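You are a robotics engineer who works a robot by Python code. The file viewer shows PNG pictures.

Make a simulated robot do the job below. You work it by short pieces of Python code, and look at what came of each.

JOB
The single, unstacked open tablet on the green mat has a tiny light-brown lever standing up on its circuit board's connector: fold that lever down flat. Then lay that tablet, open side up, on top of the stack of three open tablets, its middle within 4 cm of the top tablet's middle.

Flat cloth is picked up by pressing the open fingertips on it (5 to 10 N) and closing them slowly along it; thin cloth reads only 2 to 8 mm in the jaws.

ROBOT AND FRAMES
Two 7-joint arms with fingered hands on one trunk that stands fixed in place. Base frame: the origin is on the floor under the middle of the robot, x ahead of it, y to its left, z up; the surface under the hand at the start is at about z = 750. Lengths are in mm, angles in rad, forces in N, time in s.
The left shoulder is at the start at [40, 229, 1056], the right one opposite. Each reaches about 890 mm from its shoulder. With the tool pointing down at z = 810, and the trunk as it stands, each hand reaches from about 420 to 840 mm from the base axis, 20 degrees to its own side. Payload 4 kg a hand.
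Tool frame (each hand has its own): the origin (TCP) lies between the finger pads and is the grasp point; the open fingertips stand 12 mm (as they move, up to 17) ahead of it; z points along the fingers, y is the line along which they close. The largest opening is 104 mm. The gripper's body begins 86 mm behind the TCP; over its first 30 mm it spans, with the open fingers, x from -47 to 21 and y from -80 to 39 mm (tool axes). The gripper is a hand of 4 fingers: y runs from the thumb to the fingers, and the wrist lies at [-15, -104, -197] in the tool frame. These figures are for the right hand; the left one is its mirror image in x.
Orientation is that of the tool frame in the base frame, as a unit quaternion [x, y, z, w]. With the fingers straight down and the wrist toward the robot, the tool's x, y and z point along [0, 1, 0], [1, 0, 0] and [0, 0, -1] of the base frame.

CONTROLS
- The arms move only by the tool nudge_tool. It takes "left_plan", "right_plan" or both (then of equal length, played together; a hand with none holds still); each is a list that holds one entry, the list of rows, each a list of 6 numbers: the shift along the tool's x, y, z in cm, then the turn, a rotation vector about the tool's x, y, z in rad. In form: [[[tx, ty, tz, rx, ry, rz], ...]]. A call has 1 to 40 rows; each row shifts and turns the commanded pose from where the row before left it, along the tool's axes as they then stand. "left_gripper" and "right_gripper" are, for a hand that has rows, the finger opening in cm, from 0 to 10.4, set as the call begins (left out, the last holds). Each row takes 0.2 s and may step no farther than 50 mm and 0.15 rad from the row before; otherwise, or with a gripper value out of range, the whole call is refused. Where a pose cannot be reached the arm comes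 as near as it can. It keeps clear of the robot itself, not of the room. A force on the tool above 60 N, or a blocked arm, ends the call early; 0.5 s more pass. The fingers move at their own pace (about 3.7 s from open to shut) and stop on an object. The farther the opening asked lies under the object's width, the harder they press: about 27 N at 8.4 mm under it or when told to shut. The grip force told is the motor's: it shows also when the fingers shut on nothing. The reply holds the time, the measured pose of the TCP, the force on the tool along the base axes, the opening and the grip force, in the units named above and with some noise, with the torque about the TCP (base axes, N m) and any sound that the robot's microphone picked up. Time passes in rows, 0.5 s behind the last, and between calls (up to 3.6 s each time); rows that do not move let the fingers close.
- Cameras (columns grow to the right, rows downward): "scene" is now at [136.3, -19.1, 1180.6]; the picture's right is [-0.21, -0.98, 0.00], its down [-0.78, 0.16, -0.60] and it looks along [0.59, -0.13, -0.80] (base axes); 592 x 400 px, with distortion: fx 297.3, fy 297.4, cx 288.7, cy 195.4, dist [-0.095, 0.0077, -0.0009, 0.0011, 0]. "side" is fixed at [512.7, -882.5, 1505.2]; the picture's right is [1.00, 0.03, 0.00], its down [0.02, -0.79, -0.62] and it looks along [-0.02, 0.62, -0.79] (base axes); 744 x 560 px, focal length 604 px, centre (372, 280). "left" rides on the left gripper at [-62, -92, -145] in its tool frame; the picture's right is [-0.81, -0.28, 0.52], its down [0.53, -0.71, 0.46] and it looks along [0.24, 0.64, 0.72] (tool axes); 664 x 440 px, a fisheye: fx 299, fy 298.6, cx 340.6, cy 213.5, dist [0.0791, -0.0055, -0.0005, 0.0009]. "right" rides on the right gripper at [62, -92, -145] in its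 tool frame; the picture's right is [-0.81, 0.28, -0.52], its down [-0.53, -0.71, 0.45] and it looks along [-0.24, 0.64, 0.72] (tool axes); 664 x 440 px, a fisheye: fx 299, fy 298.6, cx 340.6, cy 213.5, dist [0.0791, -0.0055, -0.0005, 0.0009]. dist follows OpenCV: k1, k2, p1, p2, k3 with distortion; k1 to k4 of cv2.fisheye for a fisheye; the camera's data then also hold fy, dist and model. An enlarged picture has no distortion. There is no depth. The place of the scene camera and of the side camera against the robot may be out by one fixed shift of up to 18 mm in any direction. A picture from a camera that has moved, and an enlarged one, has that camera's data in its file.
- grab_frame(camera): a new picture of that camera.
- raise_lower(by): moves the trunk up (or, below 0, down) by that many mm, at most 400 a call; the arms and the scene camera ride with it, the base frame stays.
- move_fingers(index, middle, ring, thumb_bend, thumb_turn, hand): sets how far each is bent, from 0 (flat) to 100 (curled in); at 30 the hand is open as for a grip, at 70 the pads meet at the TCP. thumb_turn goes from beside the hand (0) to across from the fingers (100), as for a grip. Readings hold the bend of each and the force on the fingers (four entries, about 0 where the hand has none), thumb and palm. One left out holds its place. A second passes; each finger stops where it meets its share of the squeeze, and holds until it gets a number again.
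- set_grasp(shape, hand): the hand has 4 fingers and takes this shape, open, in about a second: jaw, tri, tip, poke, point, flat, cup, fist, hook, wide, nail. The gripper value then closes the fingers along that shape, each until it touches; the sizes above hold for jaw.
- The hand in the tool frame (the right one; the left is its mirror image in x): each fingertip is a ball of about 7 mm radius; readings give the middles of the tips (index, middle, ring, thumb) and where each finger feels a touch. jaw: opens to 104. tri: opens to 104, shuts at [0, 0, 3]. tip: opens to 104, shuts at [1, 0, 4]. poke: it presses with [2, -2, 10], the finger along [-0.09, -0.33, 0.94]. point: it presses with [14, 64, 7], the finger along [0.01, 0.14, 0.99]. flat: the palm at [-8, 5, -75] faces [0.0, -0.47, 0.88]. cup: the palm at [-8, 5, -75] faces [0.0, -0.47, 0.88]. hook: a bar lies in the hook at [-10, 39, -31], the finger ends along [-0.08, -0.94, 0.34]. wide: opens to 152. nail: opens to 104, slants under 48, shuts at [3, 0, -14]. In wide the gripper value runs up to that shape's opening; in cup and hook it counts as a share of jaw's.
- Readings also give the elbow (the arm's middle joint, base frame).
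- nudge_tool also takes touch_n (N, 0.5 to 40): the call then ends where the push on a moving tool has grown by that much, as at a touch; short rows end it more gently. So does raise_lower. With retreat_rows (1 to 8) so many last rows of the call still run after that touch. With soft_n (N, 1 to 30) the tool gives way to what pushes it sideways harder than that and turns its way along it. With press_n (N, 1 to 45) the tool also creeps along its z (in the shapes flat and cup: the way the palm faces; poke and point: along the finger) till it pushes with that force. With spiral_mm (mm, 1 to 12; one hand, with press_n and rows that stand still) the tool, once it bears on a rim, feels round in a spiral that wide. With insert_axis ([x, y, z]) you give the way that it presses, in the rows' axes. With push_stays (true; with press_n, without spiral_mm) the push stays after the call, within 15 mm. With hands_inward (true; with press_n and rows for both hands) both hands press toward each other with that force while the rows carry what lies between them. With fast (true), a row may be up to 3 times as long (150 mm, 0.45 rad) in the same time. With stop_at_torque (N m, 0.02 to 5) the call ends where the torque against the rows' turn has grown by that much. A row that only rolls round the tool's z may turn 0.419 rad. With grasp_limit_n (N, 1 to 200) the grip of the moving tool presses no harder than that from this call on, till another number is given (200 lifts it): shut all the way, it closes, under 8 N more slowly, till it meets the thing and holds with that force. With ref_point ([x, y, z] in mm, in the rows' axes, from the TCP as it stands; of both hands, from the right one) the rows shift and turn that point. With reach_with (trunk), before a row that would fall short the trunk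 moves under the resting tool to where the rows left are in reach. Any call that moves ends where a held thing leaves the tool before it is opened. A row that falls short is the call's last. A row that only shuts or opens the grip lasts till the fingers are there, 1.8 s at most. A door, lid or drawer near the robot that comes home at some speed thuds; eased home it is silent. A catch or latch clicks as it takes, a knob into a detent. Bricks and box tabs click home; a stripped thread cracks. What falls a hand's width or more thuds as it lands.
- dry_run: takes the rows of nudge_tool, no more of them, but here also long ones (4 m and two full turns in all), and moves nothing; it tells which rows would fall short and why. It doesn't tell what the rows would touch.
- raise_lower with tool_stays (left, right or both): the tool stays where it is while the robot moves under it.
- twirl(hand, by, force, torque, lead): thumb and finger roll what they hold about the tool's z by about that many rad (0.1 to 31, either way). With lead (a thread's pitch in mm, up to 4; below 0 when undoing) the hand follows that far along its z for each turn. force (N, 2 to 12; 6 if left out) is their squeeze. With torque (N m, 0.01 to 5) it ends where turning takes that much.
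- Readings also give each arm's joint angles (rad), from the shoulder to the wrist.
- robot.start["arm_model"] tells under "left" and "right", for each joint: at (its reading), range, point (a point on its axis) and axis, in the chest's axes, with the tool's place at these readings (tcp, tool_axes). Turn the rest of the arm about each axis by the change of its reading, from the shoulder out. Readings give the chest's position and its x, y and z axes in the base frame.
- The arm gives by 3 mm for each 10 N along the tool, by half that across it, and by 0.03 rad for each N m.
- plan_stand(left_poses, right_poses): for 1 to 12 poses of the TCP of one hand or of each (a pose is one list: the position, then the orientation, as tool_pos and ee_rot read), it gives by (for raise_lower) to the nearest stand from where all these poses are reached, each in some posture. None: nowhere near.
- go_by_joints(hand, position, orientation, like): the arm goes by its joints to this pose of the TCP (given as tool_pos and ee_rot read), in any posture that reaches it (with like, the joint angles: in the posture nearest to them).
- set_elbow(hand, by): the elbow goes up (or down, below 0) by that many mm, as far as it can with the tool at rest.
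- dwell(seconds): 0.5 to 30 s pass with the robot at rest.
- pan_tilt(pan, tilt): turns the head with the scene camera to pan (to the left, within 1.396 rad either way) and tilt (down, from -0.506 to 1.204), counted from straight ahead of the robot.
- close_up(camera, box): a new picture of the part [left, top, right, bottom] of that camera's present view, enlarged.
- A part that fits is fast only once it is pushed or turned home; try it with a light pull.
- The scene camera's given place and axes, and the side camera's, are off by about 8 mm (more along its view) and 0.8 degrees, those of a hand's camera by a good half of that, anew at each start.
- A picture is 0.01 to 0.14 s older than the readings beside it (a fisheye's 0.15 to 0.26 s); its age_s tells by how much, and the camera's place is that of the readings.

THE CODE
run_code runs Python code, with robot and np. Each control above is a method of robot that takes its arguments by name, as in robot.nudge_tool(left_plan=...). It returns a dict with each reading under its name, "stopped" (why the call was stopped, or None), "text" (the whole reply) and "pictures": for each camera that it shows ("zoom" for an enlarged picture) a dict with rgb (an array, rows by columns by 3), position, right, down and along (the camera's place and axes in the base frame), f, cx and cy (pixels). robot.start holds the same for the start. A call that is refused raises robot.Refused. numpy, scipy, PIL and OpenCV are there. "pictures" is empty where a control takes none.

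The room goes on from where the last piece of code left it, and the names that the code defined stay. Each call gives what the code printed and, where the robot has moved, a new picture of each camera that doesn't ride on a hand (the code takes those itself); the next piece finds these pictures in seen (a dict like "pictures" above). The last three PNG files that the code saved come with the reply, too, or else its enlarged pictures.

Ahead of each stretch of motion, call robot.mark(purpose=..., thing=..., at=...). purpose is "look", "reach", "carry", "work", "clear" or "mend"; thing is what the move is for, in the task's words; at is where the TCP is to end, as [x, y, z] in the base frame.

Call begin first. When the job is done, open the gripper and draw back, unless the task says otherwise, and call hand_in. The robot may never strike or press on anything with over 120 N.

Request:
begin()

```text
The code runs in /workdir/runs/start0.
t: 0.0
left_tool_pos: [509.6, -43.0, 939.9]
left_ee_rot: [0.707, 0.707, 0.001, 0.0]
left_force: [-0.3, 0.5, -0.5]
left_ft_torque: [-0.04, -0.04, 0.01]
left_finger_gap: 103.6
left_grip_force: 0.1
left_shape: jaw
left_bend: [30.0, 30.0, 30.0, 30.0, 97.0]
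left_finger forces: [0.0, 0.0, 0.0, 0.0, 0.0, 0.1]
left_fingertips: [[-5.7, 58.7, 3.1], [11.6, 58.8, 4.3], [27.9, 59.4, -0.3], [-0.3, -58.6, 1.9]]
left_joint angles: [1.45, 0.194, -1.19, 1.871, 0.855, -1.915, 1.395]
left_elbow: [385.6, 268.5, 1022.9]
right_tool_pos: [466.6, -416.2, 948.4]
right_ee_rot: [0.705, 0.709, -0.002, 0.0]
right_force: [0.4, 0.0, -0.3]
right_ft_torque: [0.01, 0.0, -0.04]
right_finger_gap: 103.7
right_grip_force: 0.1
right_shape: jaw
right_bend: [30.0, 30.0, 30.0, 30.0, 97.0]
right_finger forces: [0.0, 0.1, 0.0, 0.1, 0.0, 0.0]
right_fingertips: [[5.9, 57.4, 3.1], [-10.9, 58.7, 4.8], [-27.7, 59.8, -0.4], [-0.1, -59.8, 2.5]]
right_joint angles: [0.473, 1.395, -0.061, 2.108, 1.295, -1.452, 0.536]
right_elbow: [97.5, -569.6, 1014.6]
trunk travel left (down, up): [-261.0, 246.0]
chest position: [14.1, 0.3, 1056.7]
chest axes: [[0.9999, -0.0002, -0.0135], [0.0002, 1.0, 0.0], [0.0135, 0.0, 0.9999]]
head pan, tilt: [-0.208, 0.911]
at 0 s; pictures: scene, side
```

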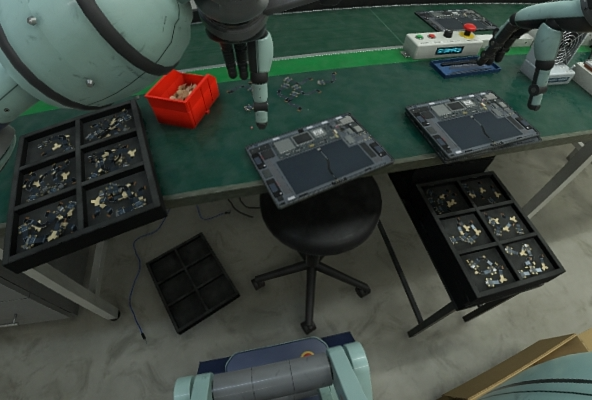

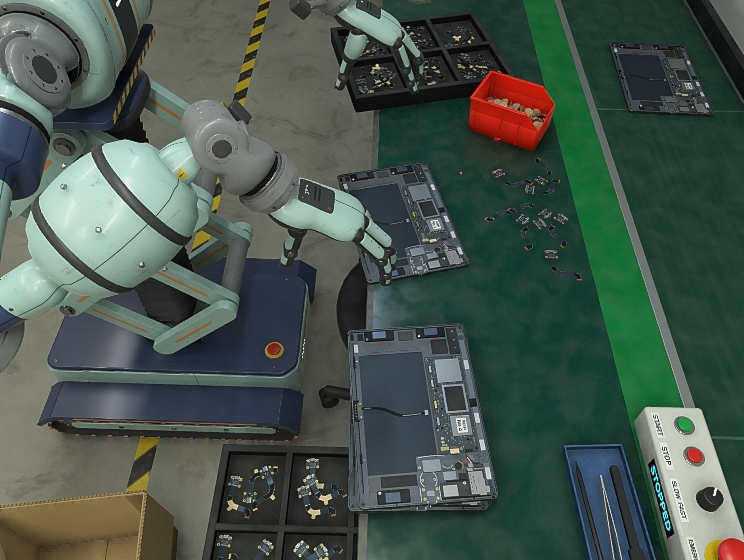

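```python
import numpy as np, cv2
from PIL import Image
print(robot.start.keys())
for k,v in robot.start['pictures'].items():
    print(k,{a:b for a,b in v.items() if a!='rgb'})
print(robot.start['arm_model'])
def save(p,name):
    Image.fromarray(np.asarray(p['rgb']).astype(np.uint8)).save(name)
r=robot.close_up(camera='scene',box=[235,100,405,215]); z1=r['pictures']['zoom']; save(z1,'a.png'); print(r['text'])
r=robot.close_up(camera='side',box=[325,150,485,295]); z2=r['pictures']['zoom']; save(z2,'b.png')
print({a:b for a,b in z2.items() if a!='rgb'}, z2['rgb'].shape)
```

```text
dict_keys(['stopped', 'text', 't', 'left_tool_pos', 'left_ee_rot', 'left_force', 'left_ft_torque', 'left_finger_gap', 'left_grip_force', 'left_shape', 'left_bend', 'left_finger forces', 'left_fingertips', 'left_joint angles', 'left_elbow', 'right_tool_pos', 'right_ee_rot', 'right_force', 'right_ft_torque', 'right_finger_gap', 'right_grip_force', 'right_shape', 'right_bend', 'right_finger forces', 'right_fingertips', 'right_joint angles', 'right_elbow', 'trunk travel left (down, up)', 'chest position', 'chest axes', 'head pan, tilt', 'pictures', 'arm_model'])
scene {'position': array([ 136.3,  -19.1, 1180.6]), 'right': array([-0.2067, -0.9784,  0.0028]), 'down': array([-0.7817,  0.1634, -0.6019]), 'along': array([ 0.5884, -0.1266, -0.7986]), 'f': 297.3, 'cx': 288.7, 'cy': 195.4, 'fy': 297.4, 'dist': array([-0.095 ,  0.0077, -0.0009,  0.0011,  0.    ]), 'model': 'radial', 'age_s': 0.039}
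right {'position': array([ 375.5, -354.1, 1093.3]), 'right': array([ 0.2839, -0.8053,  0.5204]), 'down': array([-0.7106, -0.5412, -0.4496]), 'along': array([ 0.6438, -0.2421, -0.726 ]), 'f': 299.0, 'cx': 340.6, 'cy': 213.5, 'fy': 298.6, 'dist': array([ 0.0791, -0.0055, -0.0005,  0.0009]), 'model': 'fisheye', 'age_s': 0.24}
left {'position': array([ 417.2, -104.1, 1083.9]), 'right': array([-0.2742, -0.8103, -0.5179]), 'down': array([-0.7138,  0.5324, -0.455 ]), 'along': array([ 0.6444,  0.245 , -0.7244]), 'f': 299.0, 'cx': 340.6, 'cy': 213.5, 'fy': 298.6, 'dist': array([ 0.0791, -0.0055, -0.0005,  0.0009]), 'model': 'fisheye', 'age_s': 0.197}
side {'position': array([ 512.7, -882.5, 1505.2]), 'right': array([0.9996, 0.0278, 0.    ]), 'down': array([ 0.0219, -0.7867, -0.617 ]), 'along': array([-0.0172,  0.6168, -0.787 ]), 'f': 603.8, 'cx': 372.0, 'cy': 280.0, 'age_s': 0.047}
{'left': {'at': [1.4495, 0.19426, -1.18962, 1.87082, 0.85451, -1.91375, 1.39452], 'range': [[-1.15192, 2.96706], [-0.40143, 2.56563], [-2.56563, 2.56563], [0.03491, 2.51327], [-2.86234, 2.86234], [-2.00713, 2.00713], [-3.00197, 3.00197]], 'point': [[25.7, 158.0, 0.7], [25.7, 228.9, 0.7], [126.6, 248.9, -10.2], [368.4, 267.7, -25.0], [390.7, 171.6, 12.1], [373.6, -27.3, 90.6], [407.8, -27.3, 47.6]], 'axis': [[0.0, -1.0, 0.0], [0.1075, 0.0, 0.9942], [-0.9755, -0.1931, 0.1055], [-0.0284, -0.3651, -0.9305], [0.0799, 0.9271, -0.3662], [-0.7702, -0.1758, -0.6131], [-0.6228, -0.0001, 0.7824]], 'slides': [False, False, False, False, False, False, False], 'tcp': [483.2, -42.3, -103.8], 'tool_axes': [[-0.0004, 1.0, -0.0002], [0.9996, 0.0004, 0.0266], [0.0266, -0.0002, -0.9996]]}, 'right': {'at': [0.47368, 1.39469, -0.06109, 2.10853, 1.29573, -1.45264, 0.53494], 'range': [[-1.15192, 2.96706], [-0.40143, 2.56563],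 [-2.56563, 2.56563], [0.03491, 2.51327], [-2.86234, 2.86234], [-2.00713, 2.00713], [-3.00197, 3.00197]], 'point': [[25.7, -157.9, 0.7], [25.7, -228.9, 0.7], [34.2, -330.6, -15.3], [81.7, -567.7, -40.0], [172.7, -541.4, 6.3], [331.4, -431.3, 99.6], [365.5, -431.2, 56.5]], 'axis': [[0.0, -1.0, 0.0], [-0.8837, 0.0, -0.4681], [0.082, -0.9845, -0.1548], [-0.406, -0.1749, 0.897], [0.7397, 0.5135, 0.435], [0.4062, -0.856, 0.3198], [0.62, 0.001, -0.7846]], 'slides': [False, False, False, False, False, False, False], 'tcp': [440.2, -416.4, -95.3], 'tool_axes': [[-0.0071, 1.0, -0.0043], [0.9997, 0.0072, 0.023], [0.023, -0.0042, -0.9997]]}}
3.40 times; it has an f, cx and cy of its own
{'position': array([ 512.7, -882.5, 1505.2]), 'right': array([0.9996, 0.0278, 0.    ]), 'down': array([ 0.0219, -0.7867, -0.617 ]), 'along': array([-0.0172,  0.6168, -0.787 ]), 'f': 2331.9, 'cx': 244.6, 'cy': 502.1, 'age_s': 0.047} (560, 744, 3)
at 0 s; pictures: a.png, b.png
```

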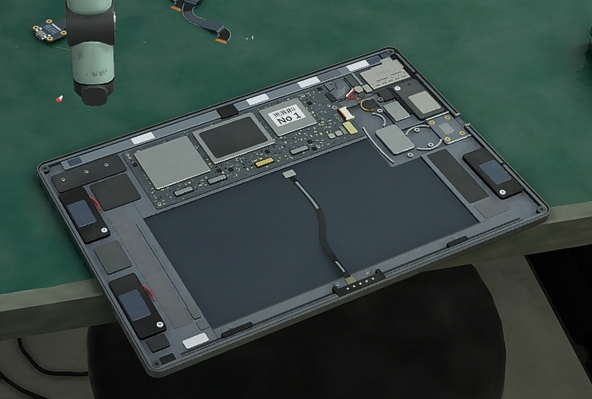

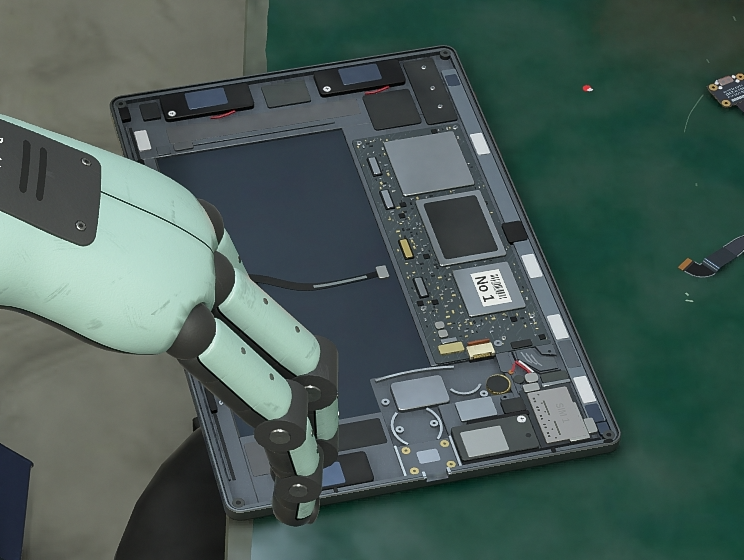

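```python
r=robot.close_up(camera='scene',box=[320,120,350,141]); z3=r['pictures']['zoom']; save(z3,'a.png'); print(r['text'])
r=robot.close_up(camera='side',box=[415,228,455,258]); z4=r['pictures']['zoom']; save(z4,'b.png'); print(r['text'])
Image.fromarray(np.vstack([robot.start['pictures']['left']['rgb'],robot.start['pictures']['right']['rgb']])).save('c.png')
for z in (z1,z3,z4): print({a:b for a,b in z.items() if a!='rgb'}, z['rgb'].shape)
```

```text
12.84 times; it has an f, cx and cy of its own
16.00 times; it has an f, cx and cy of its own
{'position': array([ 136.3,  -19.1, 1180.6]), 'right': array([-0.2067, -0.9784,  0.0028]), 'down': array([-0.7817,  0.1634, -0.6019]), 'along': array([ 0.5884, -0.1266, -0.7986]), 'f': 1009.4, 'cx': 186.3, 'cy': 331.1, 'age_s': 0.039} (399, 592, 3)
{'position': array([ 136.3,  -19.1, 1180.6]), 'right': array([-0.2067, -0.9784,  0.0028]), 'down': array([-0.7817,  0.1634, -0.6019]), 'along': array([ 0.5884, -0.1266, -0.7986]), 'f': 3816.1, 'cx': -302.5, 'cy': 1037.2, 'age_s': 0.039} (399, 592, 3)
{'position': array([ 512.7, -882.5, 1505.2]), 'right': array([0.9996, 0.0278, 0.    ]), 'down': array([ 0.0219, -0.7867, -0.617 ]), 'along': array([-0.0172,  0.6168, -0.787 ]), 'f': 9660.8, 'cx': -636.0, 'cy': 872.0, 'age_s': 0.047} (560, 744, 3)
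at 0 s; pictures: a.png, b.png, c.png
```

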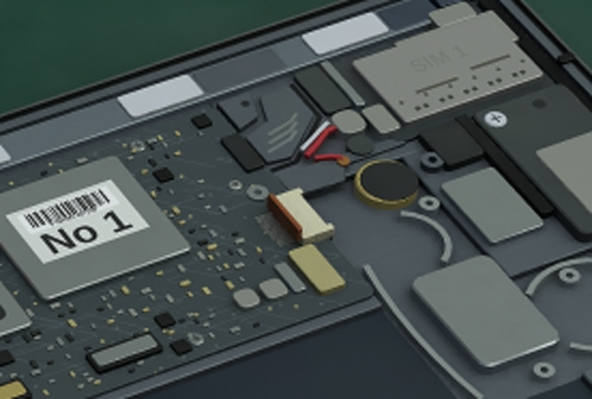

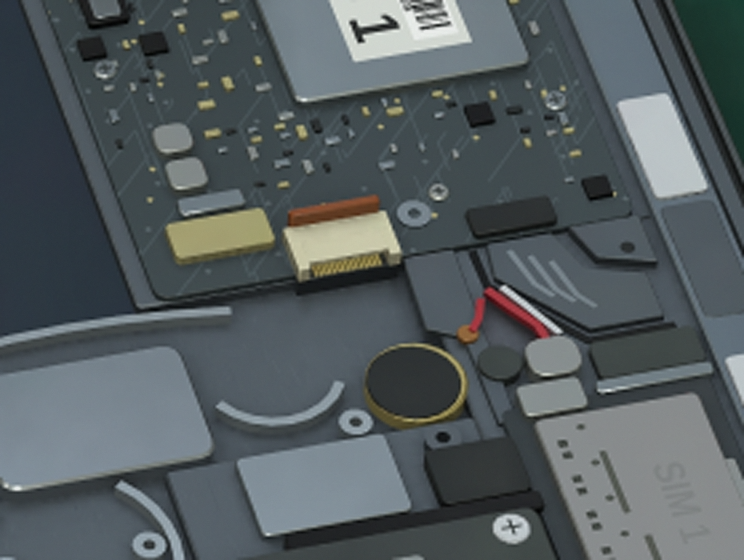

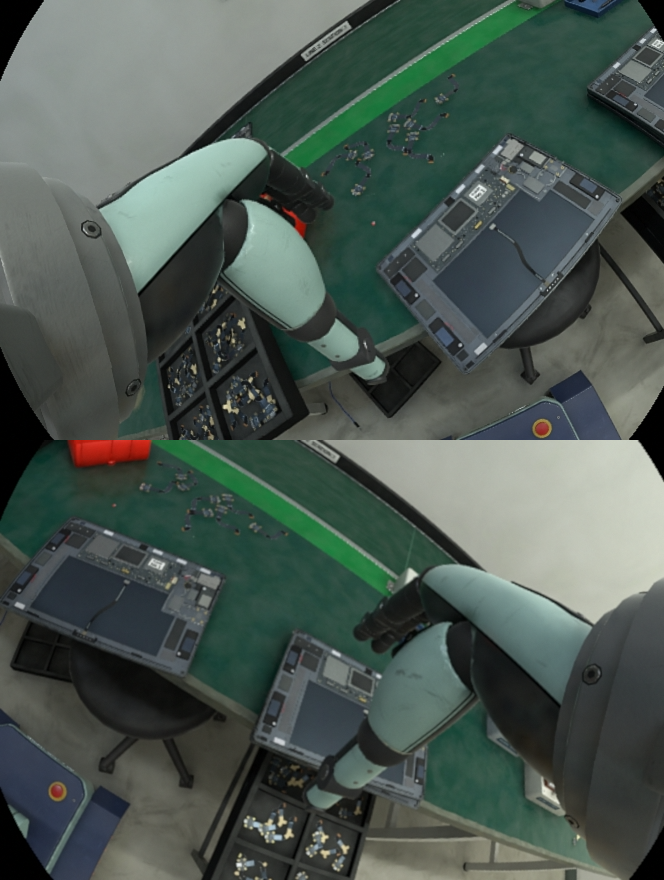

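```python
r=robot.close_up(camera='side',box=[335,315,510,520]); z5=r['pictures']['zoom']; save(z5,'a.png'); print(r['text'])
r=robot.close_up(camera='side',box=[435,435,475,465]); z6=r['pictures']['zoom']; save(z6,'b.png'); print(r['text'])
r=robot.close_up(camera='scene',box=[395,80,555,175]); z7=r['pictures']['zoom']; save(z7,'c.png'); print(r['text'])
```

```text
2.73 times; it has an f, cx and cy of its own
16.00 times; it has an f, cx and cy of its own
3.16 times; it has an f, cx and cy of its own
at 0 s; pictures: a.png, b.png, c.png
```

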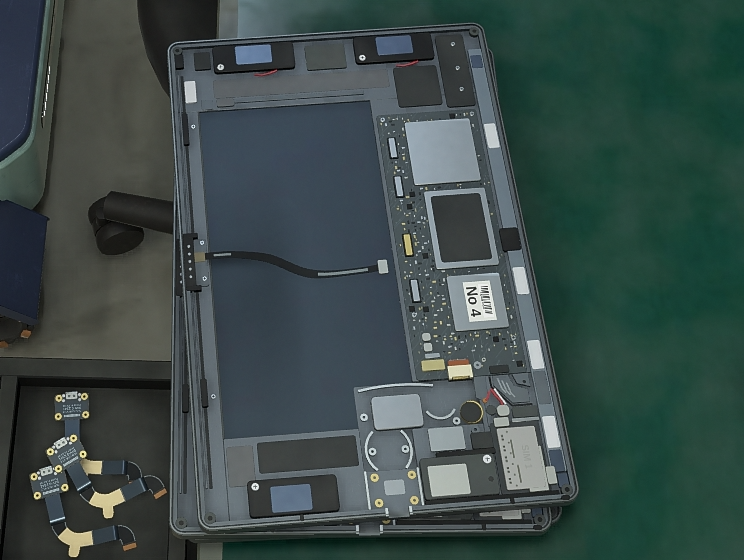

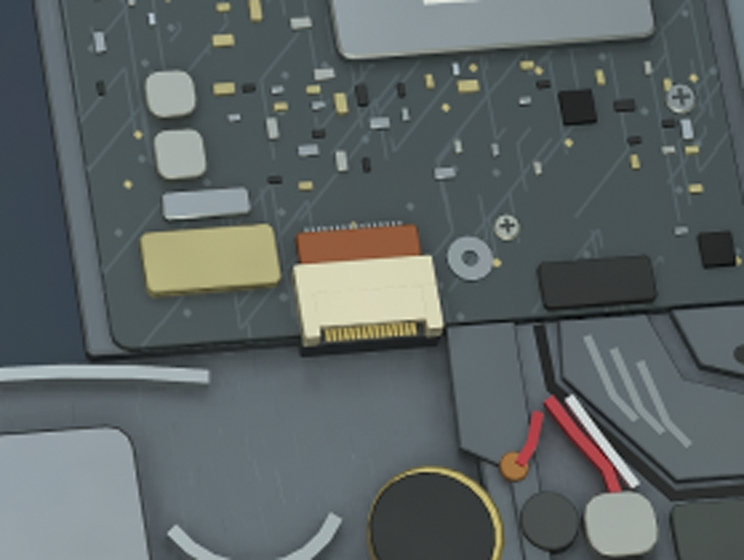

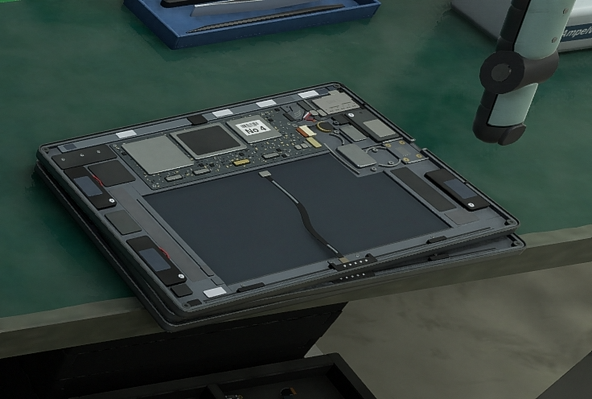

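```python
r=robot.close_up(camera='left',box=[365,120,635,385]); zl=r['pictures']['zoom']; save(zl,'a.png'); print(r['text'])
r=robot.close_up(camera='right',box=[0,65,240,245]); zr=r['pictures']['zoom']; save(zr,'b.png'); print(r['text'])
r=robot.close_up(camera='left',box=[470,155,545,205]); zl2=r['pictures']['zoom']; save(zl2,'c.png'); print(r['text'])
for z in (zl,zr,zl2): print({a:b for a,b in z.items() if a!='rgb'}, z['rgb'].shape)
```

```text
1.55 times; it has an f, cx and cy of its own
0.96 times; it has an f, cx and cy of its own
6.67 times; it has an f, cx and cy of its own
{'position': array([ 417.2, -104.1, 1083.9]), 'right': array([-0.2742, -0.8103, -0.5179]), 'down': array([-0.7138,  0.5324, -0.455 ]), 'along': array([ 0.6444,  0.245 , -0.7244]), 'f': 462.1, 'cx': -38.1, 'cy': 228.5, 'age_s': 0.197} (664, 664, 3)
{'position': array([ 375.5, -354.1, 1093.3]), 'right': array([ 0.2839, -0.8053,  0.5204]), 'down': array([-0.7106, -0.5412, -0.4496]), 'along': array([ 0.6438, -0.2421, -0.726 ]), 'f': 287.7, 'cx': 616.8, 'cy': 616.8, 'age_s': 0.24} (664, 664, 3)
{'position': array([ 417.2, -104.1, 1083.9]), 'right': array([-0.2742, -0.8103, -0.5179]), 'down': array([-0.7138,  0.5324, -0.455 ]), 'along': array([ 0.6444,  0.245 , -0.7244]), 'f': 1994.9, 'cx': -907.5, 'cy': 586.7, 'age_s': 0.197} (664, 664, 3)
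at 0 s; pictures: a.png, b.png, c.png
```

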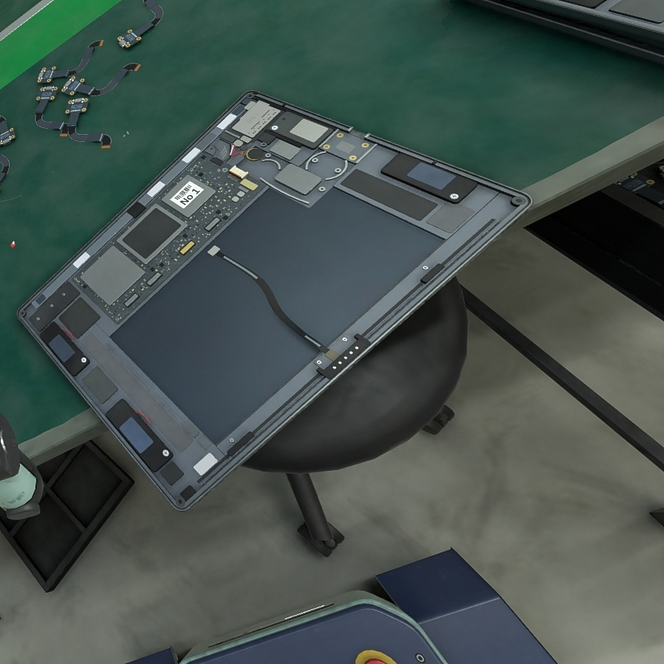

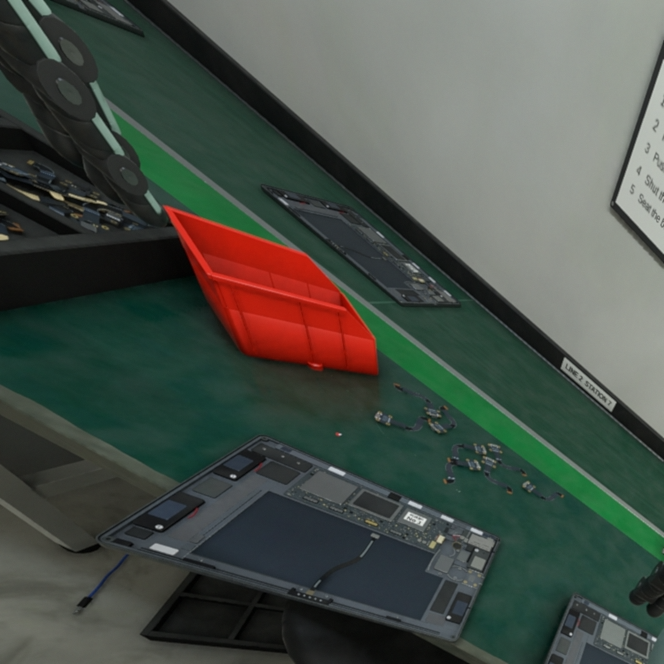

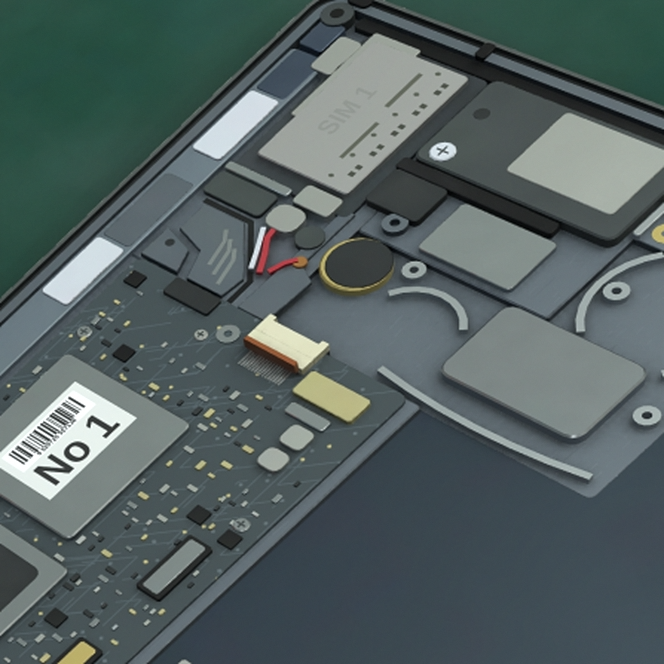

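```python
from scipy.spatial.transform import Rotation as Rot
from scipy.optimize import least_squares
np.set_printoptions(precision=2,suppress=True,linewidth=160)
def Rc(p):
    R=np.array([p['right'],p['down'],p['along']]).T
    u,s,vt=np.linalg.svd(R); return u@vt
def ray(p,u,v):
    d=Rc(p)@np.array([(u-p['cx'])/p['f'],(v-p['cy'])/p['f'],1]); return np.array(p['position'],float),d/np.linalg.norm(d)
def proj(p,X):
    c=(np.asarray(X,float)-p['position'])@Rc(p); return np.stack([p['cx']+p['f']*c[...,0]/c[...,2],p['cy']+p['f']*c[...,1]/c[...,2]],-1)
def onz(p,u,v,z):
    o,d=ray(p,u,v); return o+d*(z-o[2])/d[2]
def tri(rs):
    A=sum(np.eye(3)-np.outer(d,d) for o,d in rs); b=sum((np.eye(3)-np.outer(d,d))@o for o,d in rs)
    X=np.linalg.solve(A,b); return X,[float(np.linalg.norm(np.cross(X-o,d))) for o,d in rs]
# washer by connector
print(tri([ray(z3,258,192),ray(z4,414,213),ray(zl2,228,334)]))
for p,uv in ((z3,(258,192)),(z4,(414,213)),(zl2,(228,334))): print(onz(p,*uv,756))
cor={'FL':[(z1,45,170),(z2,445,53),(zl,24,314),(zr,263,439)],
'FR':[(z1,388,54),(z2,610,437),(zl,250,96),(zr,498,540)],
'NR':[(z1,541,210),(z2,237,504),(zl,517,201),(zr,452,637)],
'NL':[(z1,156,365),(z2,122,106),(zl,184,501),(zr,110,539)]}
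for k,v in cor.items():
    print(k,tri([ray(*a) for a in v]),[onz(*a,758) for a in v])
print('stack',[onz(z5,u,v,778) for u,v in((178,49),(474,32),(566,495),(209,520))])
print('stack',[onz(z7,u,v,778) for u,v in((46,151),(335,87),(511,223),(185,306))])
```

```text
(array([ 605.37, -206.92,  758.85]), [8.248869593090125, 2.5285108260604185, 9.981192560850467])
[ 603.25 -214.84  756.  ]
[ 603.2  -205.16  756.  ]
[ 614.56 -200.84  756.  ]
FL (array([589.  , -24.75, 761.68]), [8.126099871841664, 4.4886903713888024, 6.677916147669754, 8.950571441258647]) [array([582.46, -28.55, 758.  ]), array([584.85, -20.67, 758.  ]), array([593.66, -17.05, 758.  ]), array([601.6 , -20.46, 758.  ])]
FR (array([ 652.84, -258.72,  760.55]), [9.633076050153452, 5.756918900110498, 9.611013291537489, 9.988967815012112]) [array([ 644.99, -264.17,  758.  ]), array([ 647.48, -258.26,  758.  ]), array([ 658.25, -250.86,  758.  ]), array([ 668.06, -258.15,  758.  ])]
NR (array([ 500.47, -298.5 ,  758.99]), [10.807685014335469, 7.117567930976918, 8.315911604390626, 10.778059524734704]) [array([ 491.42, -304.57,  758.  ]), array([ 493.33, -297.98,  758.  ]), array([ 505.5 , -291.84,  758.  ]), array([ 512.46, -296.55,  758.  ])]
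NL (array([438.88, -63.24, 757.32]), [8.130478394310328, 6.7031381210395695, 4.383925221555493, 10.516784430554923]) [array([429.62, -66.45, 758.  ]), array([432.25, -62.19, 758.  ]), array([441.26, -59.62, 758.  ]), array([449.49, -62.51, 758.  ])]
stack [array([ 470.16, -409.69,  778.  ]), array([ 625.93, -394.67,  778.  ]), array([ 651.13, -636.7 ,  778.  ]), array([ 495.43, -651.79,  778.  ])]
stack [array([ 618.3 , -396.02,  778.  ]), array([ 646.13, -641.73,  778.  ]), array([ 487.12, -657.35,  778.  ]), array([ 462.1 , -410.19,  778.  ])]
at 0 s; pictures: none, as the robot has not moved
```

```python
def pose(r,h): return np.array(r[h+'_tool_pos'],float), Rot.from_quat(r[h+'_ee_rot']).as_matrix()
def tips(r,h):
    p,R=pose(r,h); return p+np.array(r[h+'_fingertips'])@R.T
def rawproj(p,X):
    c=(np.asarray(X,float).reshape(-1,3)-p['position'])@Rc(p)
    K=np.array([[p['f'],0,p['cx']],[0,p.get('fy',p['f']),p['cy']],[0,0,1]],float)
    if p.get('model')=='fisheye':
        uv,_=cv2.fisheye.projectPoints(c.reshape(-1,1,3),np.zeros(3),np.zeros(3),K,np.array(p['dist'],float))
    else:
        uv,_=cv2.projectPoints(c.reshape(-1,1,3),np.zeros(3),np.zeros(3),K,np.array(p.get('dist',np.zeros(5)),float))
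    return uv.reshape(-1,2)
def zoom_at(cam,X,half_mm,p=None):
    if p is None: p=robot.grab_frame(camera=cam)['pictures'][cam]
    u,v=rawproj(p,X)[0]; d=np.linalg.norm(np.asarray(X)-p['position']); h=max(half_mm*p['f']/d,6)
    H,W=p['rgb'].shape[:2]
    box=[max(0,u-h),max(0,v-h),min(W,u+h),min(H,v+h)]
    z=robot.close_up(camera=cam,box=[int(round(b)) for b in box])['pictures']['zoom']; z['cam']=cam
    return z
def tile(ims,n,size=None):
    H=max(i.shape[0] for i in ims); W=max(i.shape[1] for i in ims)
    rows=(len(ims)+n-1)//n; out=np.zeros((rows*H,n*W,3),np.uint8)
    for k,i in enumerate(ims): out[k//n*H:k//n*H+i.shape[0],k%n*W:k%n*W+i.shape[1]]=i
    return out
def drawballs(z,Xs,r=7,col=(255,0,0)):
    im=np.ascontiguousarray(z['rgb']).copy()
    for X in Xs:
        u,v=proj(z,X); c=(X-z['position'])@Rc(z)
        cv2.circle(im,(int(round(u)),int(round(v))),int(r*z['f']/c[2]),col,1)
    return im
S=robot.start
TL=tips(S,'left'); TR=tips(S,'right'); print(TL,TR)
Z={}
for cam in ('scene','side'):
    ims=[]
    for nm,X,A in (('Lf',TL[1],TL),('Lt',TL[3],TL),('Rf',TR[1],TR),('Rt',TR[3],TR)):
        z=zoom_at(cam,X,35,S['pictures'][cam]); Z[cam,nm]=z; ims.append(drawballs(z,A))
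    Image.fromarray(tile(ims,2)).save(cam+'_t.png')
ims=[]
for cam,A in (('left',TL),('right',TR)):
    for nm,X in (('f',A[0]),('t',A[3])):
        z=zoom_at(cam,X,25,S['pictures'][cam]); Z[cam,nm]=z; ims.append(drawballs(z,A))
Image.fromarray(tile(ims,2)).save('h_t.png')
```

```text
[[568.3  -48.7  936.87]
 [568.41 -31.39 935.7 ]
 [569.   -15.1  940.32]
 [451.   -43.3  937.92]] [[ 523.96 -409.98  945.12]
 [ 525.35 -426.78  943.46]
 [ 526.56 -443.56  948.71]
 [ 406.79 -416.65  946.07]]
at 0 s; pictures: scene_t.png, side_t.png, h_t.png
```

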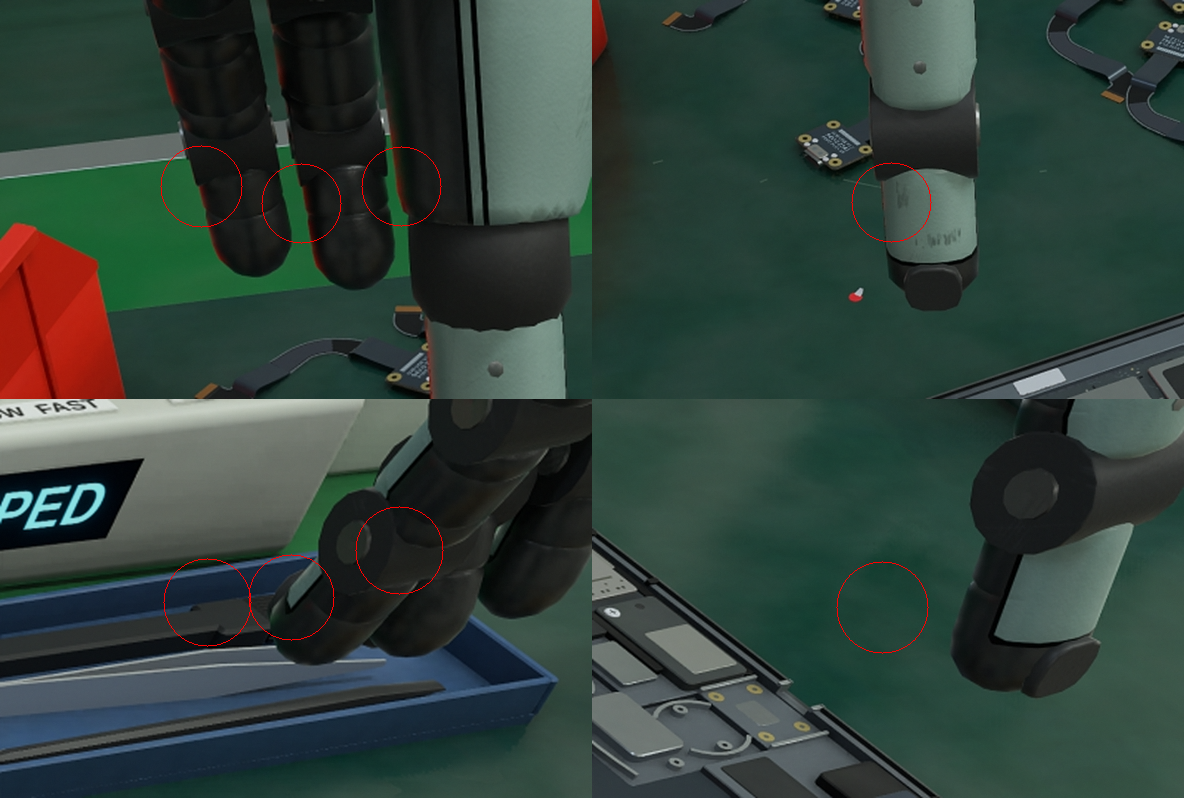

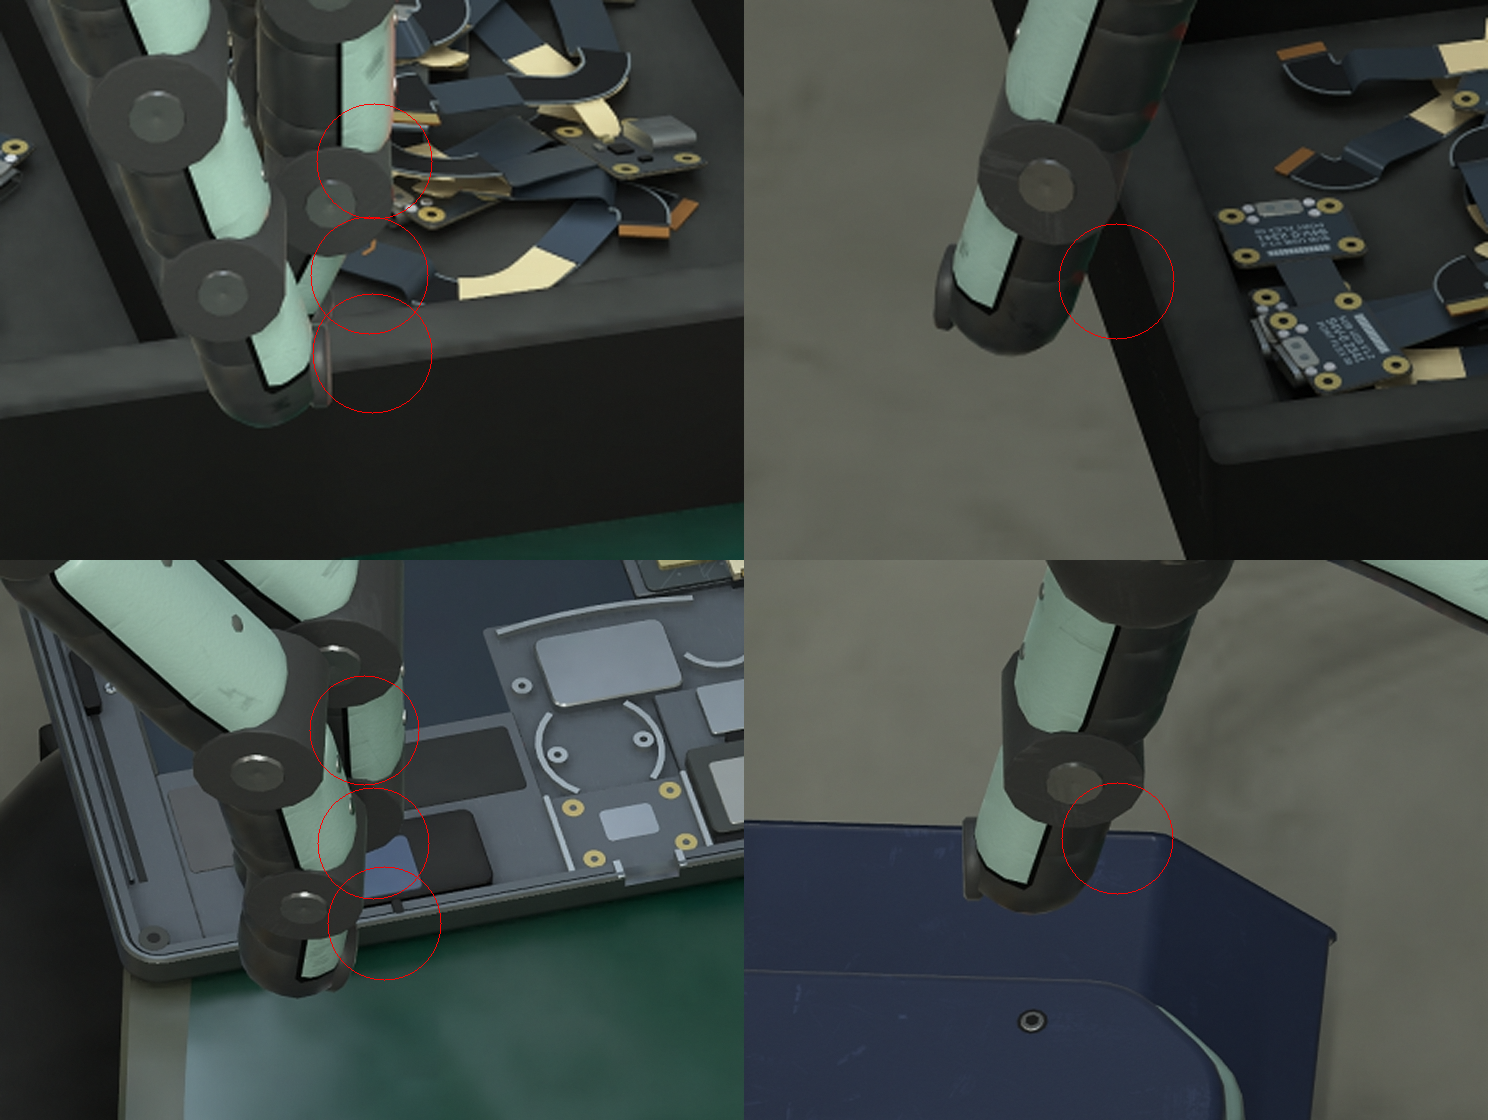

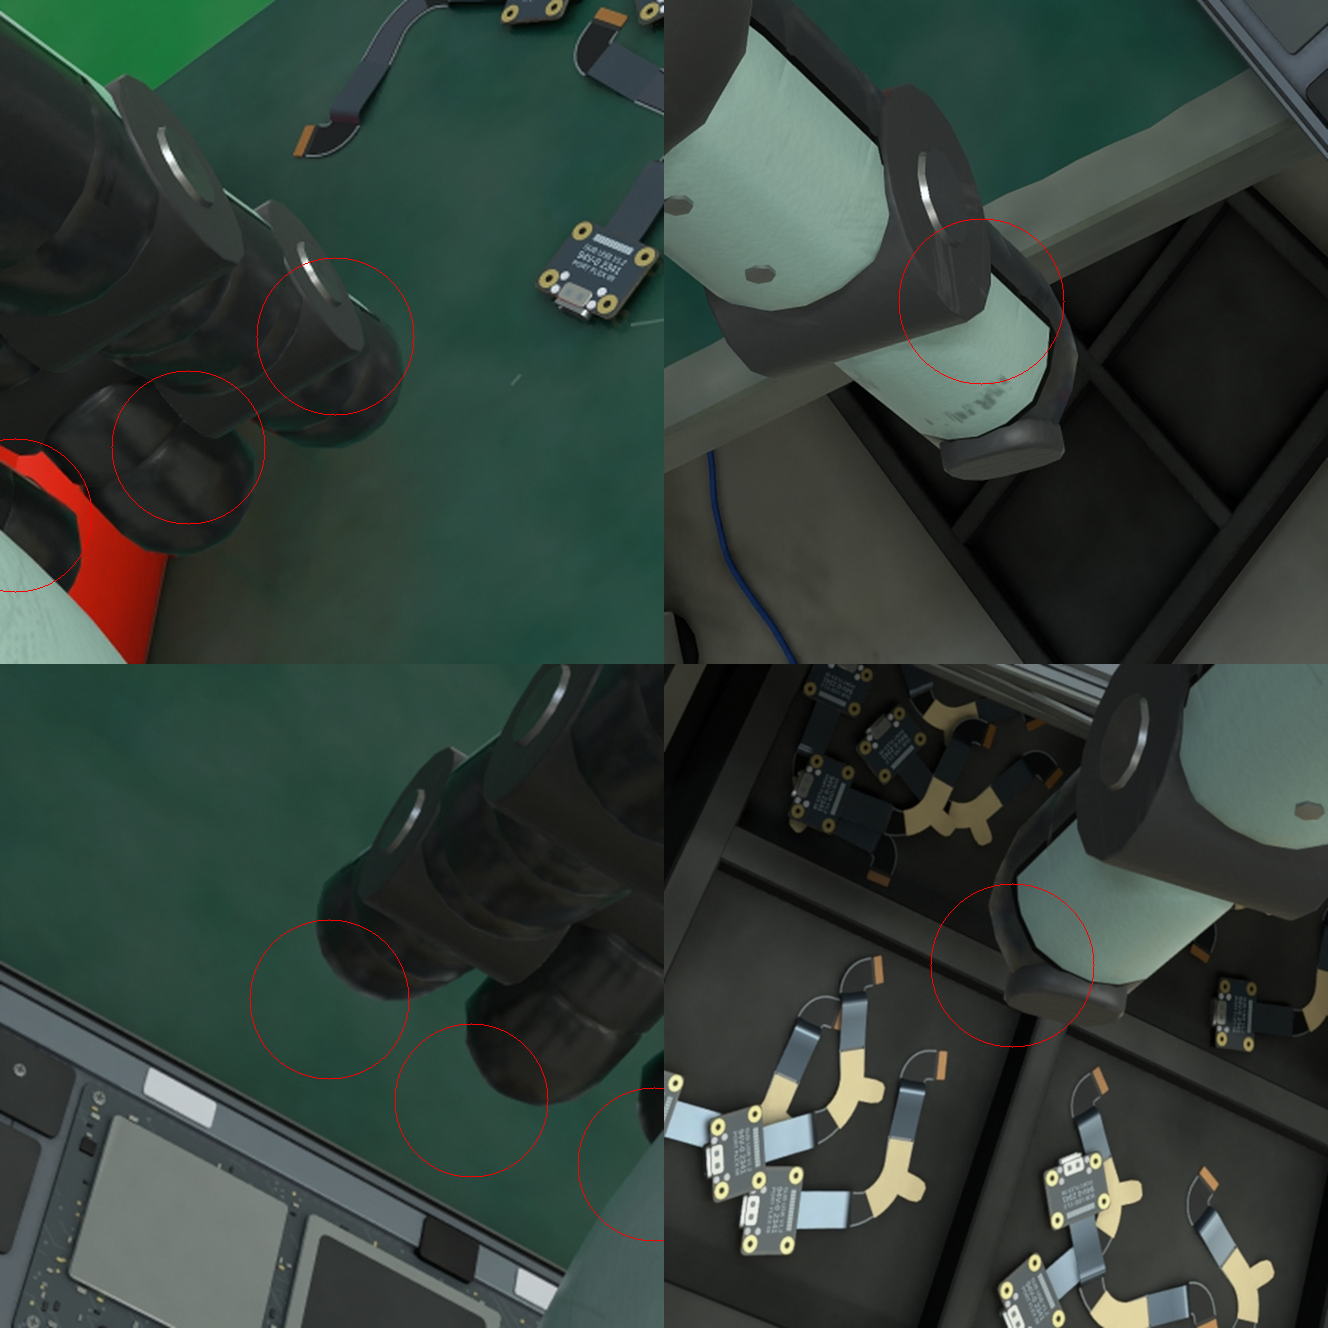

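```python
CAMS=['scene','side','left','right']
corr={c:np.zeros(6) for c in CAMS}   # in the camera's own axes: shift mm, rotvec
def fix(p,cam=None,cr=None):
    cam=cam or p['cam']; c=(cr or corr)[cam]; R=Rc(p); R2=R@Rot.from_rotvec(c[3:]).as_matrix()
    q=dict(p); q['position']=np.array(p['position'],float)+R@c[:3]; q['right'],q['down'],q['along']=R2.T; q['cam']=cam; return q
for z,c in ((z1,'scene'),(z3,'scene'),(z7,'scene'),(z2,'side'),(z4,'side'),(z5,'side'),(z6,'side'),(zl,'left'),(zl2,'left'),(zr,'right')): z['cam']=c
nomR=np.array([[5.8,58.5,3.1],[-11.2,58.8,4.4],[-27.8,59.7,-0.3],[0,-59.5,2.2]])
pL,RL=pose(S,'left'); pR,RR=pose(S,'right')
TL=pL+(nomR*[-1,1,1])@RL.T; TR=pR+nomR@RR.T
known=[(Z['scene','Lf'],251,238,TL[2]),(Z['scene','Lf'],354,250,TL[1]),(Z['scene','Lt'],341,262,TL[3]),
(Z['scene','Rf'],312,224,TR[0]),(Z['scene','Rf'],420,217,TR[1]),(Z['scene','Rf'],526,177,TR[2]),(Z['scene','Rt'],415,246,TR[3]),
(Z['side','Lf'],265,370,TL[0]),(Z['side','Lt'],269,295,TL[3]),(Z['side','Rf'],295,382,TR[2]),(Z['side','Rt'],290,297,TR[3]),
(Z['left','f'],325,370,TL[0]),(Z['left','f'],178,477,TL[1]),(Z['left','t'],331,368,TL[3]),
(Z['right','f'],395,258,TR[0]),(Z['right','f'],542,364,TR[1]),(Z['right','t'],409,246,TR[3])]
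tracks=[v for v in cor.values()]+[[(z3,258,192),(z4,414,213),(zl2,228,334)]]
tracks+=[[(z5,178,49),(z7,185,306)],[(z5,474,32),(z7,46,151)],[(z5,566,495),(z7,335,87)],[(z5,209,520),(z7,511,223)]]
def perp(p,u,v,X):
    c=(X-p['position'])@Rc(p); d=np.array([(u-p['cx'])/p['f'],(v-p['cy'])/p['f'],1]); d/=np.linalg.norm(d)
    return c-d*(c@d)
def BA(tracks,known,st=0.4,sk=0.8):
    # precompute
    def pre(z,u,v):
        d=np.array([(u-z['cx'])/z['f'],(v-z['cy'])/z['f'],1]); return CAMS.index(z['cam']),np.array(z['position'],float),Rc(z),d/np.linalg.norm(d)
    T=[[pre(*o) for o in t] for t in tracks]; K=[(pre(*k[:3]),k[3]) for k in known]
    def f(x):
        x=x.reshape(4,6); Rs=Rot.from_rotvec(x[:,3:]).as_matrix(); res=[]
        def rr(o): i,p,R,d=o; return p+R@x[i,:3],R@Rs[i]@d
        for o,X in K:
            a,d=rr(o); res+=list(np.cross(X-a,d)/sk)
        for t in T:
            rs=[rr(o) for o in t]
            A=sum(np.eye(3)-np.outer(d,d) for o,d in rs); b=sum(o-d*(d@o) for o,d in rs); X=np.linalg.solve(A,b)
            for a,d in rs: w=X-a; res+=list((w-d*(w@d))/st)
        for i in range(4):
            s=(8,0.012) if i<2 else (4,0.007)
            res+=list(x[i,:3]/s[0])+list(x[i,3:]/s[1])
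        return np.array(res)
    s=least_squares(f,np.concatenate([corr[c] for c in CAMS]),x_scale=np.tile([1,1,1,.002,.002,.002],4),loss='soft_l1',f_scale=1.5)
    for i,c in enumerate(CAMS): corr[c]=s.x[6*i:6*i+6]; print(c,corr[c][:3],np.degrees(corr[c][3:]))
    print('known',np.array([np.linalg.norm(perp(fix(z),u,v,X)) for z,u,v,X in known]))
def T3(t): return tri([ray(fix(z),u,v) for z,u,v in t])
BA(tracks,known,0.8)
for t in tracks: X,e=T3(t); print(X,np.array(e))
```

```text
scene [ -1.36 -12.82   6.  ] [-0.31 -1.03  0.04]
side [ 7.29 -5.84 -2.93] [-0.28  0.28 -0.05]
left [-0.75 -1.87  1.87] [0.32 0.36 0.42]
right [-3.16  5.63  1.72] [ 0.02 -0.6   0.51]
known [0.76 0.22 0.2  0.88 1.01 0.74 0.39 0.39 0.26 0.3  0.37 0.3  0.58 0.69 0.19 0.51 0.38]
[597.16 -18.95 757.79] [0.23 0.62 0.44 0.83]
[ 660.95 -254.86  755.56] [0.7  0.61 0.1  1.03]
[ 505.91 -294.46  756.78] [0.58 0.88 0.66 0.51]
[444.72 -59.38 756.62] [0.78 0.2  0.78 0.33]
[ 615.75 -203.65  756.68] [0.46 0.09 0.49]
[ 481.07 -404.07  771.89] [0.3 0.3]
[ 638.92 -388.65  771.28] [0.55 0.55]
[ 665.44 -632.57  769.49] [0.55 0.55]
[ 506.25 -648.42  770.53] [0.02 0.02]
at 0 s; pictures: none, as the robot has not moved
```

```python
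def ortho(z,C,half,res=0.1,ax=None):
    q=fix(z); n=int(2*half/res)+1; g=(np.arange(n)-(n-1)/2)*res
    ex,ey=(np.array([0,-1.,0]),np.array([-1.,0,0])) if ax is None else ax   # right = -y, down = -x
    X=np.asarray(C,float)+g[None,:,None]*ex+g[:,None,None]*ey
    uv=proj(q,X).astype(np.float32)-0.0
    return cv2.remap(np.ascontiguousarray(z['rgb']),uv[...,0],uv[...,1],cv2.INTER_LINEAR)
def hp(im):
    g=cv2.cvtColor(im,cv2.COLOR_RGB2GRAY).astype(np.float32); g=np.log(g+10); return cv2.GaussianBlur(g,(0,0),1.5)-cv2.GaussianBlur(g,(0,0),12)
def match(C,zs,th=8,sr=4,res=0.1,minc=0.55):
    C=np.asarray(C,float); ref=hp(ortho(zs[0],C,th+sr,res)); k=int(sr/res); T=ref[k:-k,k:-k]
    tr=[(zs[0],*proj(fix(zs[0]),C))]; sc=[]
    for z in zs[1:]:
        m=cv2.matchTemplate(hp(ortho(z,C,th+sr,res)),T,cv2.TM_CCOEFF_NORMED); _,mx,_,l=cv2.minMaxLoc(m); sc.append((z['cam'],round(mx,2)))
        if mx>minc:
            X=C+np.array([-(l[1]-k)*res,-(l[0]-k)*res,0]); tr.append((z,*proj(fix(z),X)))
    return tr,sc
pts={'label':onz(fix(z2),487,290,756),'gold':onz(fix(z2),430,457,754),'plug':onz(fix(z2),381,272,755),'wNL':onz(fix(z2),142,140,754),
'spk':onz(fix(z2),360,76,756),'wF':onz(fix(z2),480,144,756),'smd':onz(fix(z2),445,322,755),'sim':onz(fix(z2),548,420,756),
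'pcb1':onz(fix(z2),728,90,750),'pin':onz(fix(z2),588,89,750),'pogo':onz(fix(z1),357,283,756),
'pcb2':onz(fix(S['pictures']['side'],'side'),551,254,750),'pcb3':onz(fix(S['pictures']['side'],'side'),561,219,750),
'slabel':onz(fix(z5),480,301,770),'swNL':onz(fix(z5),191,92,769),'sspk':onz(fix(z5),394,46,770),'splug':onz(fix(z5),383,267,769),'sgold':onz(fix(z5),394,487,768),'swF':onz(fix(z5),491,136,770)}
tracks2=[];ZZ={}
for nm,C in pts.items():
    zs=[]
    for cam in (['side','scene','left','right'] if nm!='pogo' else ['scene','left','right']):
        p=S['pictures'][cam]; u,v=rawproj(p,C)[0]; H,W=p['rgb'].shape[:2]
        if 12<u<W-12 and 12<v<H-12: zs.append(zoom_at(cam,C,35,p))
    ZZ[nm]=zs
    tr,sc=match(C,zs); print(nm,C,sc)
    if len(tr)>1: tracks2.append((nm,tr))
BA([t for n,t in tracks2],known,0.2)
for n,t in tracks2: X,e=T3(t); print(n,X,np.array(e))
for t in tracks: X,e=T3(t); print(X,np.array(e))
```

```text
label [ 612.25 -171.97  756.  ] [('scene', 0.97), ('left', 0.98), ('right', 0.97)]
gold [ 585.06 -265.9   754.  ] [('scene', 0.54), ('left', 0.44), ('right', 0.62)]
plug [ 565.65 -161.5   755.  ] [('scene', 0.68), ('left', 0.76), ('right', 0.89)]
wNL [454.93 -79.26 754.  ] [('scene', 0.72), ('left', 0.96), ('right', 0.9)]
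spk [556.89 -34.27 756.  ] [('scene', 0.78), ('left', 0.73), ('right', 0.95)]
wF [612.54 -79.31 756.  ] [('scene', 0.68), ('left', 0.9), ('right', 0.75)]
smd [ 593.29 -190.64  755.  ] [('scene', 0.48), ('left', 0.6), ('right', 0.82)]
sim [ 635.12 -246.    756.  ] [('scene', 0.79), ('left', 0.93), ('right', 0.82)]
pcb1 [733.57 -32.1  750.  ] [('scene', 0.17), ('left', 0.65), ('right', 0.8)]
pin [666.45 -33.44 750.  ] [('scene', 0.67), ('left', 0.79), ('right', 0.91)]
pogo [ 476.5  -175.98  756.  ] [('left', 0.78), ('right', 0.83)]
pcb2 [ 802.75 -225.9   750.  ] [('scene', 0.12), ('left', 0.15), ('right', 0.67)]
pcb3 [ 832.57 -145.48  750.  ] [('scene', 0.26), ('left', 0.34), ('right', 0.45)]
slabel [ 632.62 -541.71  770.  ] [('scene', 0.94), ('right', 0.14)]
swNL [ 489.19 -428.48  769.  ] [('scene', 0.68), ('right', 0.81)]
sspk [ 596.3  -397.52  770.  ] [('scene', 0.86), ('left', 0.84), ('right', 0.94)]
splug [ 586.71 -524.86  769.  ] [('scene', 0.73), ('right', 0.76)]
sgold [ 588.53 -630.9   768.  ] [('scene', 0.52), ('right', 0.13)]
swF [ 644.23 -451.01  770.  ] [('scene', 0.51), ('left', 0.72), ('right', 0.64)]
scene [  0.03 -12.66   5.36] [-0.32 -1.2   0.  ]
side [ 6.47 -4.72 -0.55] [-0.18  0.34 -0.02]
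left [-0.08 -1.98  0.64] [0.29 0.22 0.35]
right [-3.05  4.59  0.07] [-0.23 -0.55  0.58]
known [0.67 0.12 0.1  1.05 0.75 0.72 0.45 0.24 0.61 0.39 0.38 0.28 0.56 1.41 0.55 0.87 0.87]
label [ 611.98 -173.31  758.13] [0.03 0.14 0.08 0.04]
gold [ 584.86 -266.59  755.75] [0. 0.]
plug [ 565.77 -160.87  755.12] [0.04 0.13 0.13 0.02]
wNL [455.54 -81.36 756.75] [0.01 0.03 0.02 0.03]
spk [556.96 -36.1  758.34] [0.07 0.07 0.01 0.14]
wF [612.5  -80.62 757.91] [0.06 0.04 0.07 0.11]
smd [ 593.09 -191.96  757.17] [0.02 0.08 0.09]
sim [ 634.66 -247.01  757.94] [0.06 0.06 0.03 0.05]
pcb1 [732.31 -36.73 754.78] [0.04 0.07 0.1 ]
pin [666.13 -35.3  752.31] [0.02 0.06 0.08 0.02]
pogo [ 474.44 -174.79  758.49] [0.06 0.08 0.05]
pcb2 [ 800.68 -229.26  754.5 ] [0.05 0.05]
slabel [ 631.87 -541.58  771.81] [0.03 0.03]
swNL [ 489.29 -428.56  770.69] [0.07 0.04 0.1 ]
sspk [ 595.7  -398.24  772.18] [0.15 0.09 0.23 0.05]
splug [ 586.29 -524.    769.17] [0.03 0.06 0.05]
swF [ 643.68 -451.17  771.8 ] [0.17 0.11 0.07]
[597.27 -18.52 757.77] [0.2  0.8  0.78 0.58]
[ 660.83 -254.68  755.75] [1.23 0.89 0.47 1.44]
[ 505.67 -294.22  757.22] [0.21 0.53 0.55 0.53]
[444.49 -59.26 757.22] [0.9  0.5  1.46 0.59]
[ 615.61 -203.4   756.98] [0.07 0.08 0.1 ]
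[ 481.01 -403.38  772.05] [0.4 0.4]
[ 638.69 -387.85  771.29] [0.44 0.44]
[ 665.1 -631.2  769.3] [0.92 0.92]
[ 506.15 -647.07  770.53] [0.18 0.18]
at 0 s; pictures: 092_zoom.png, 093_zoom.png, 094_zoom.png
```

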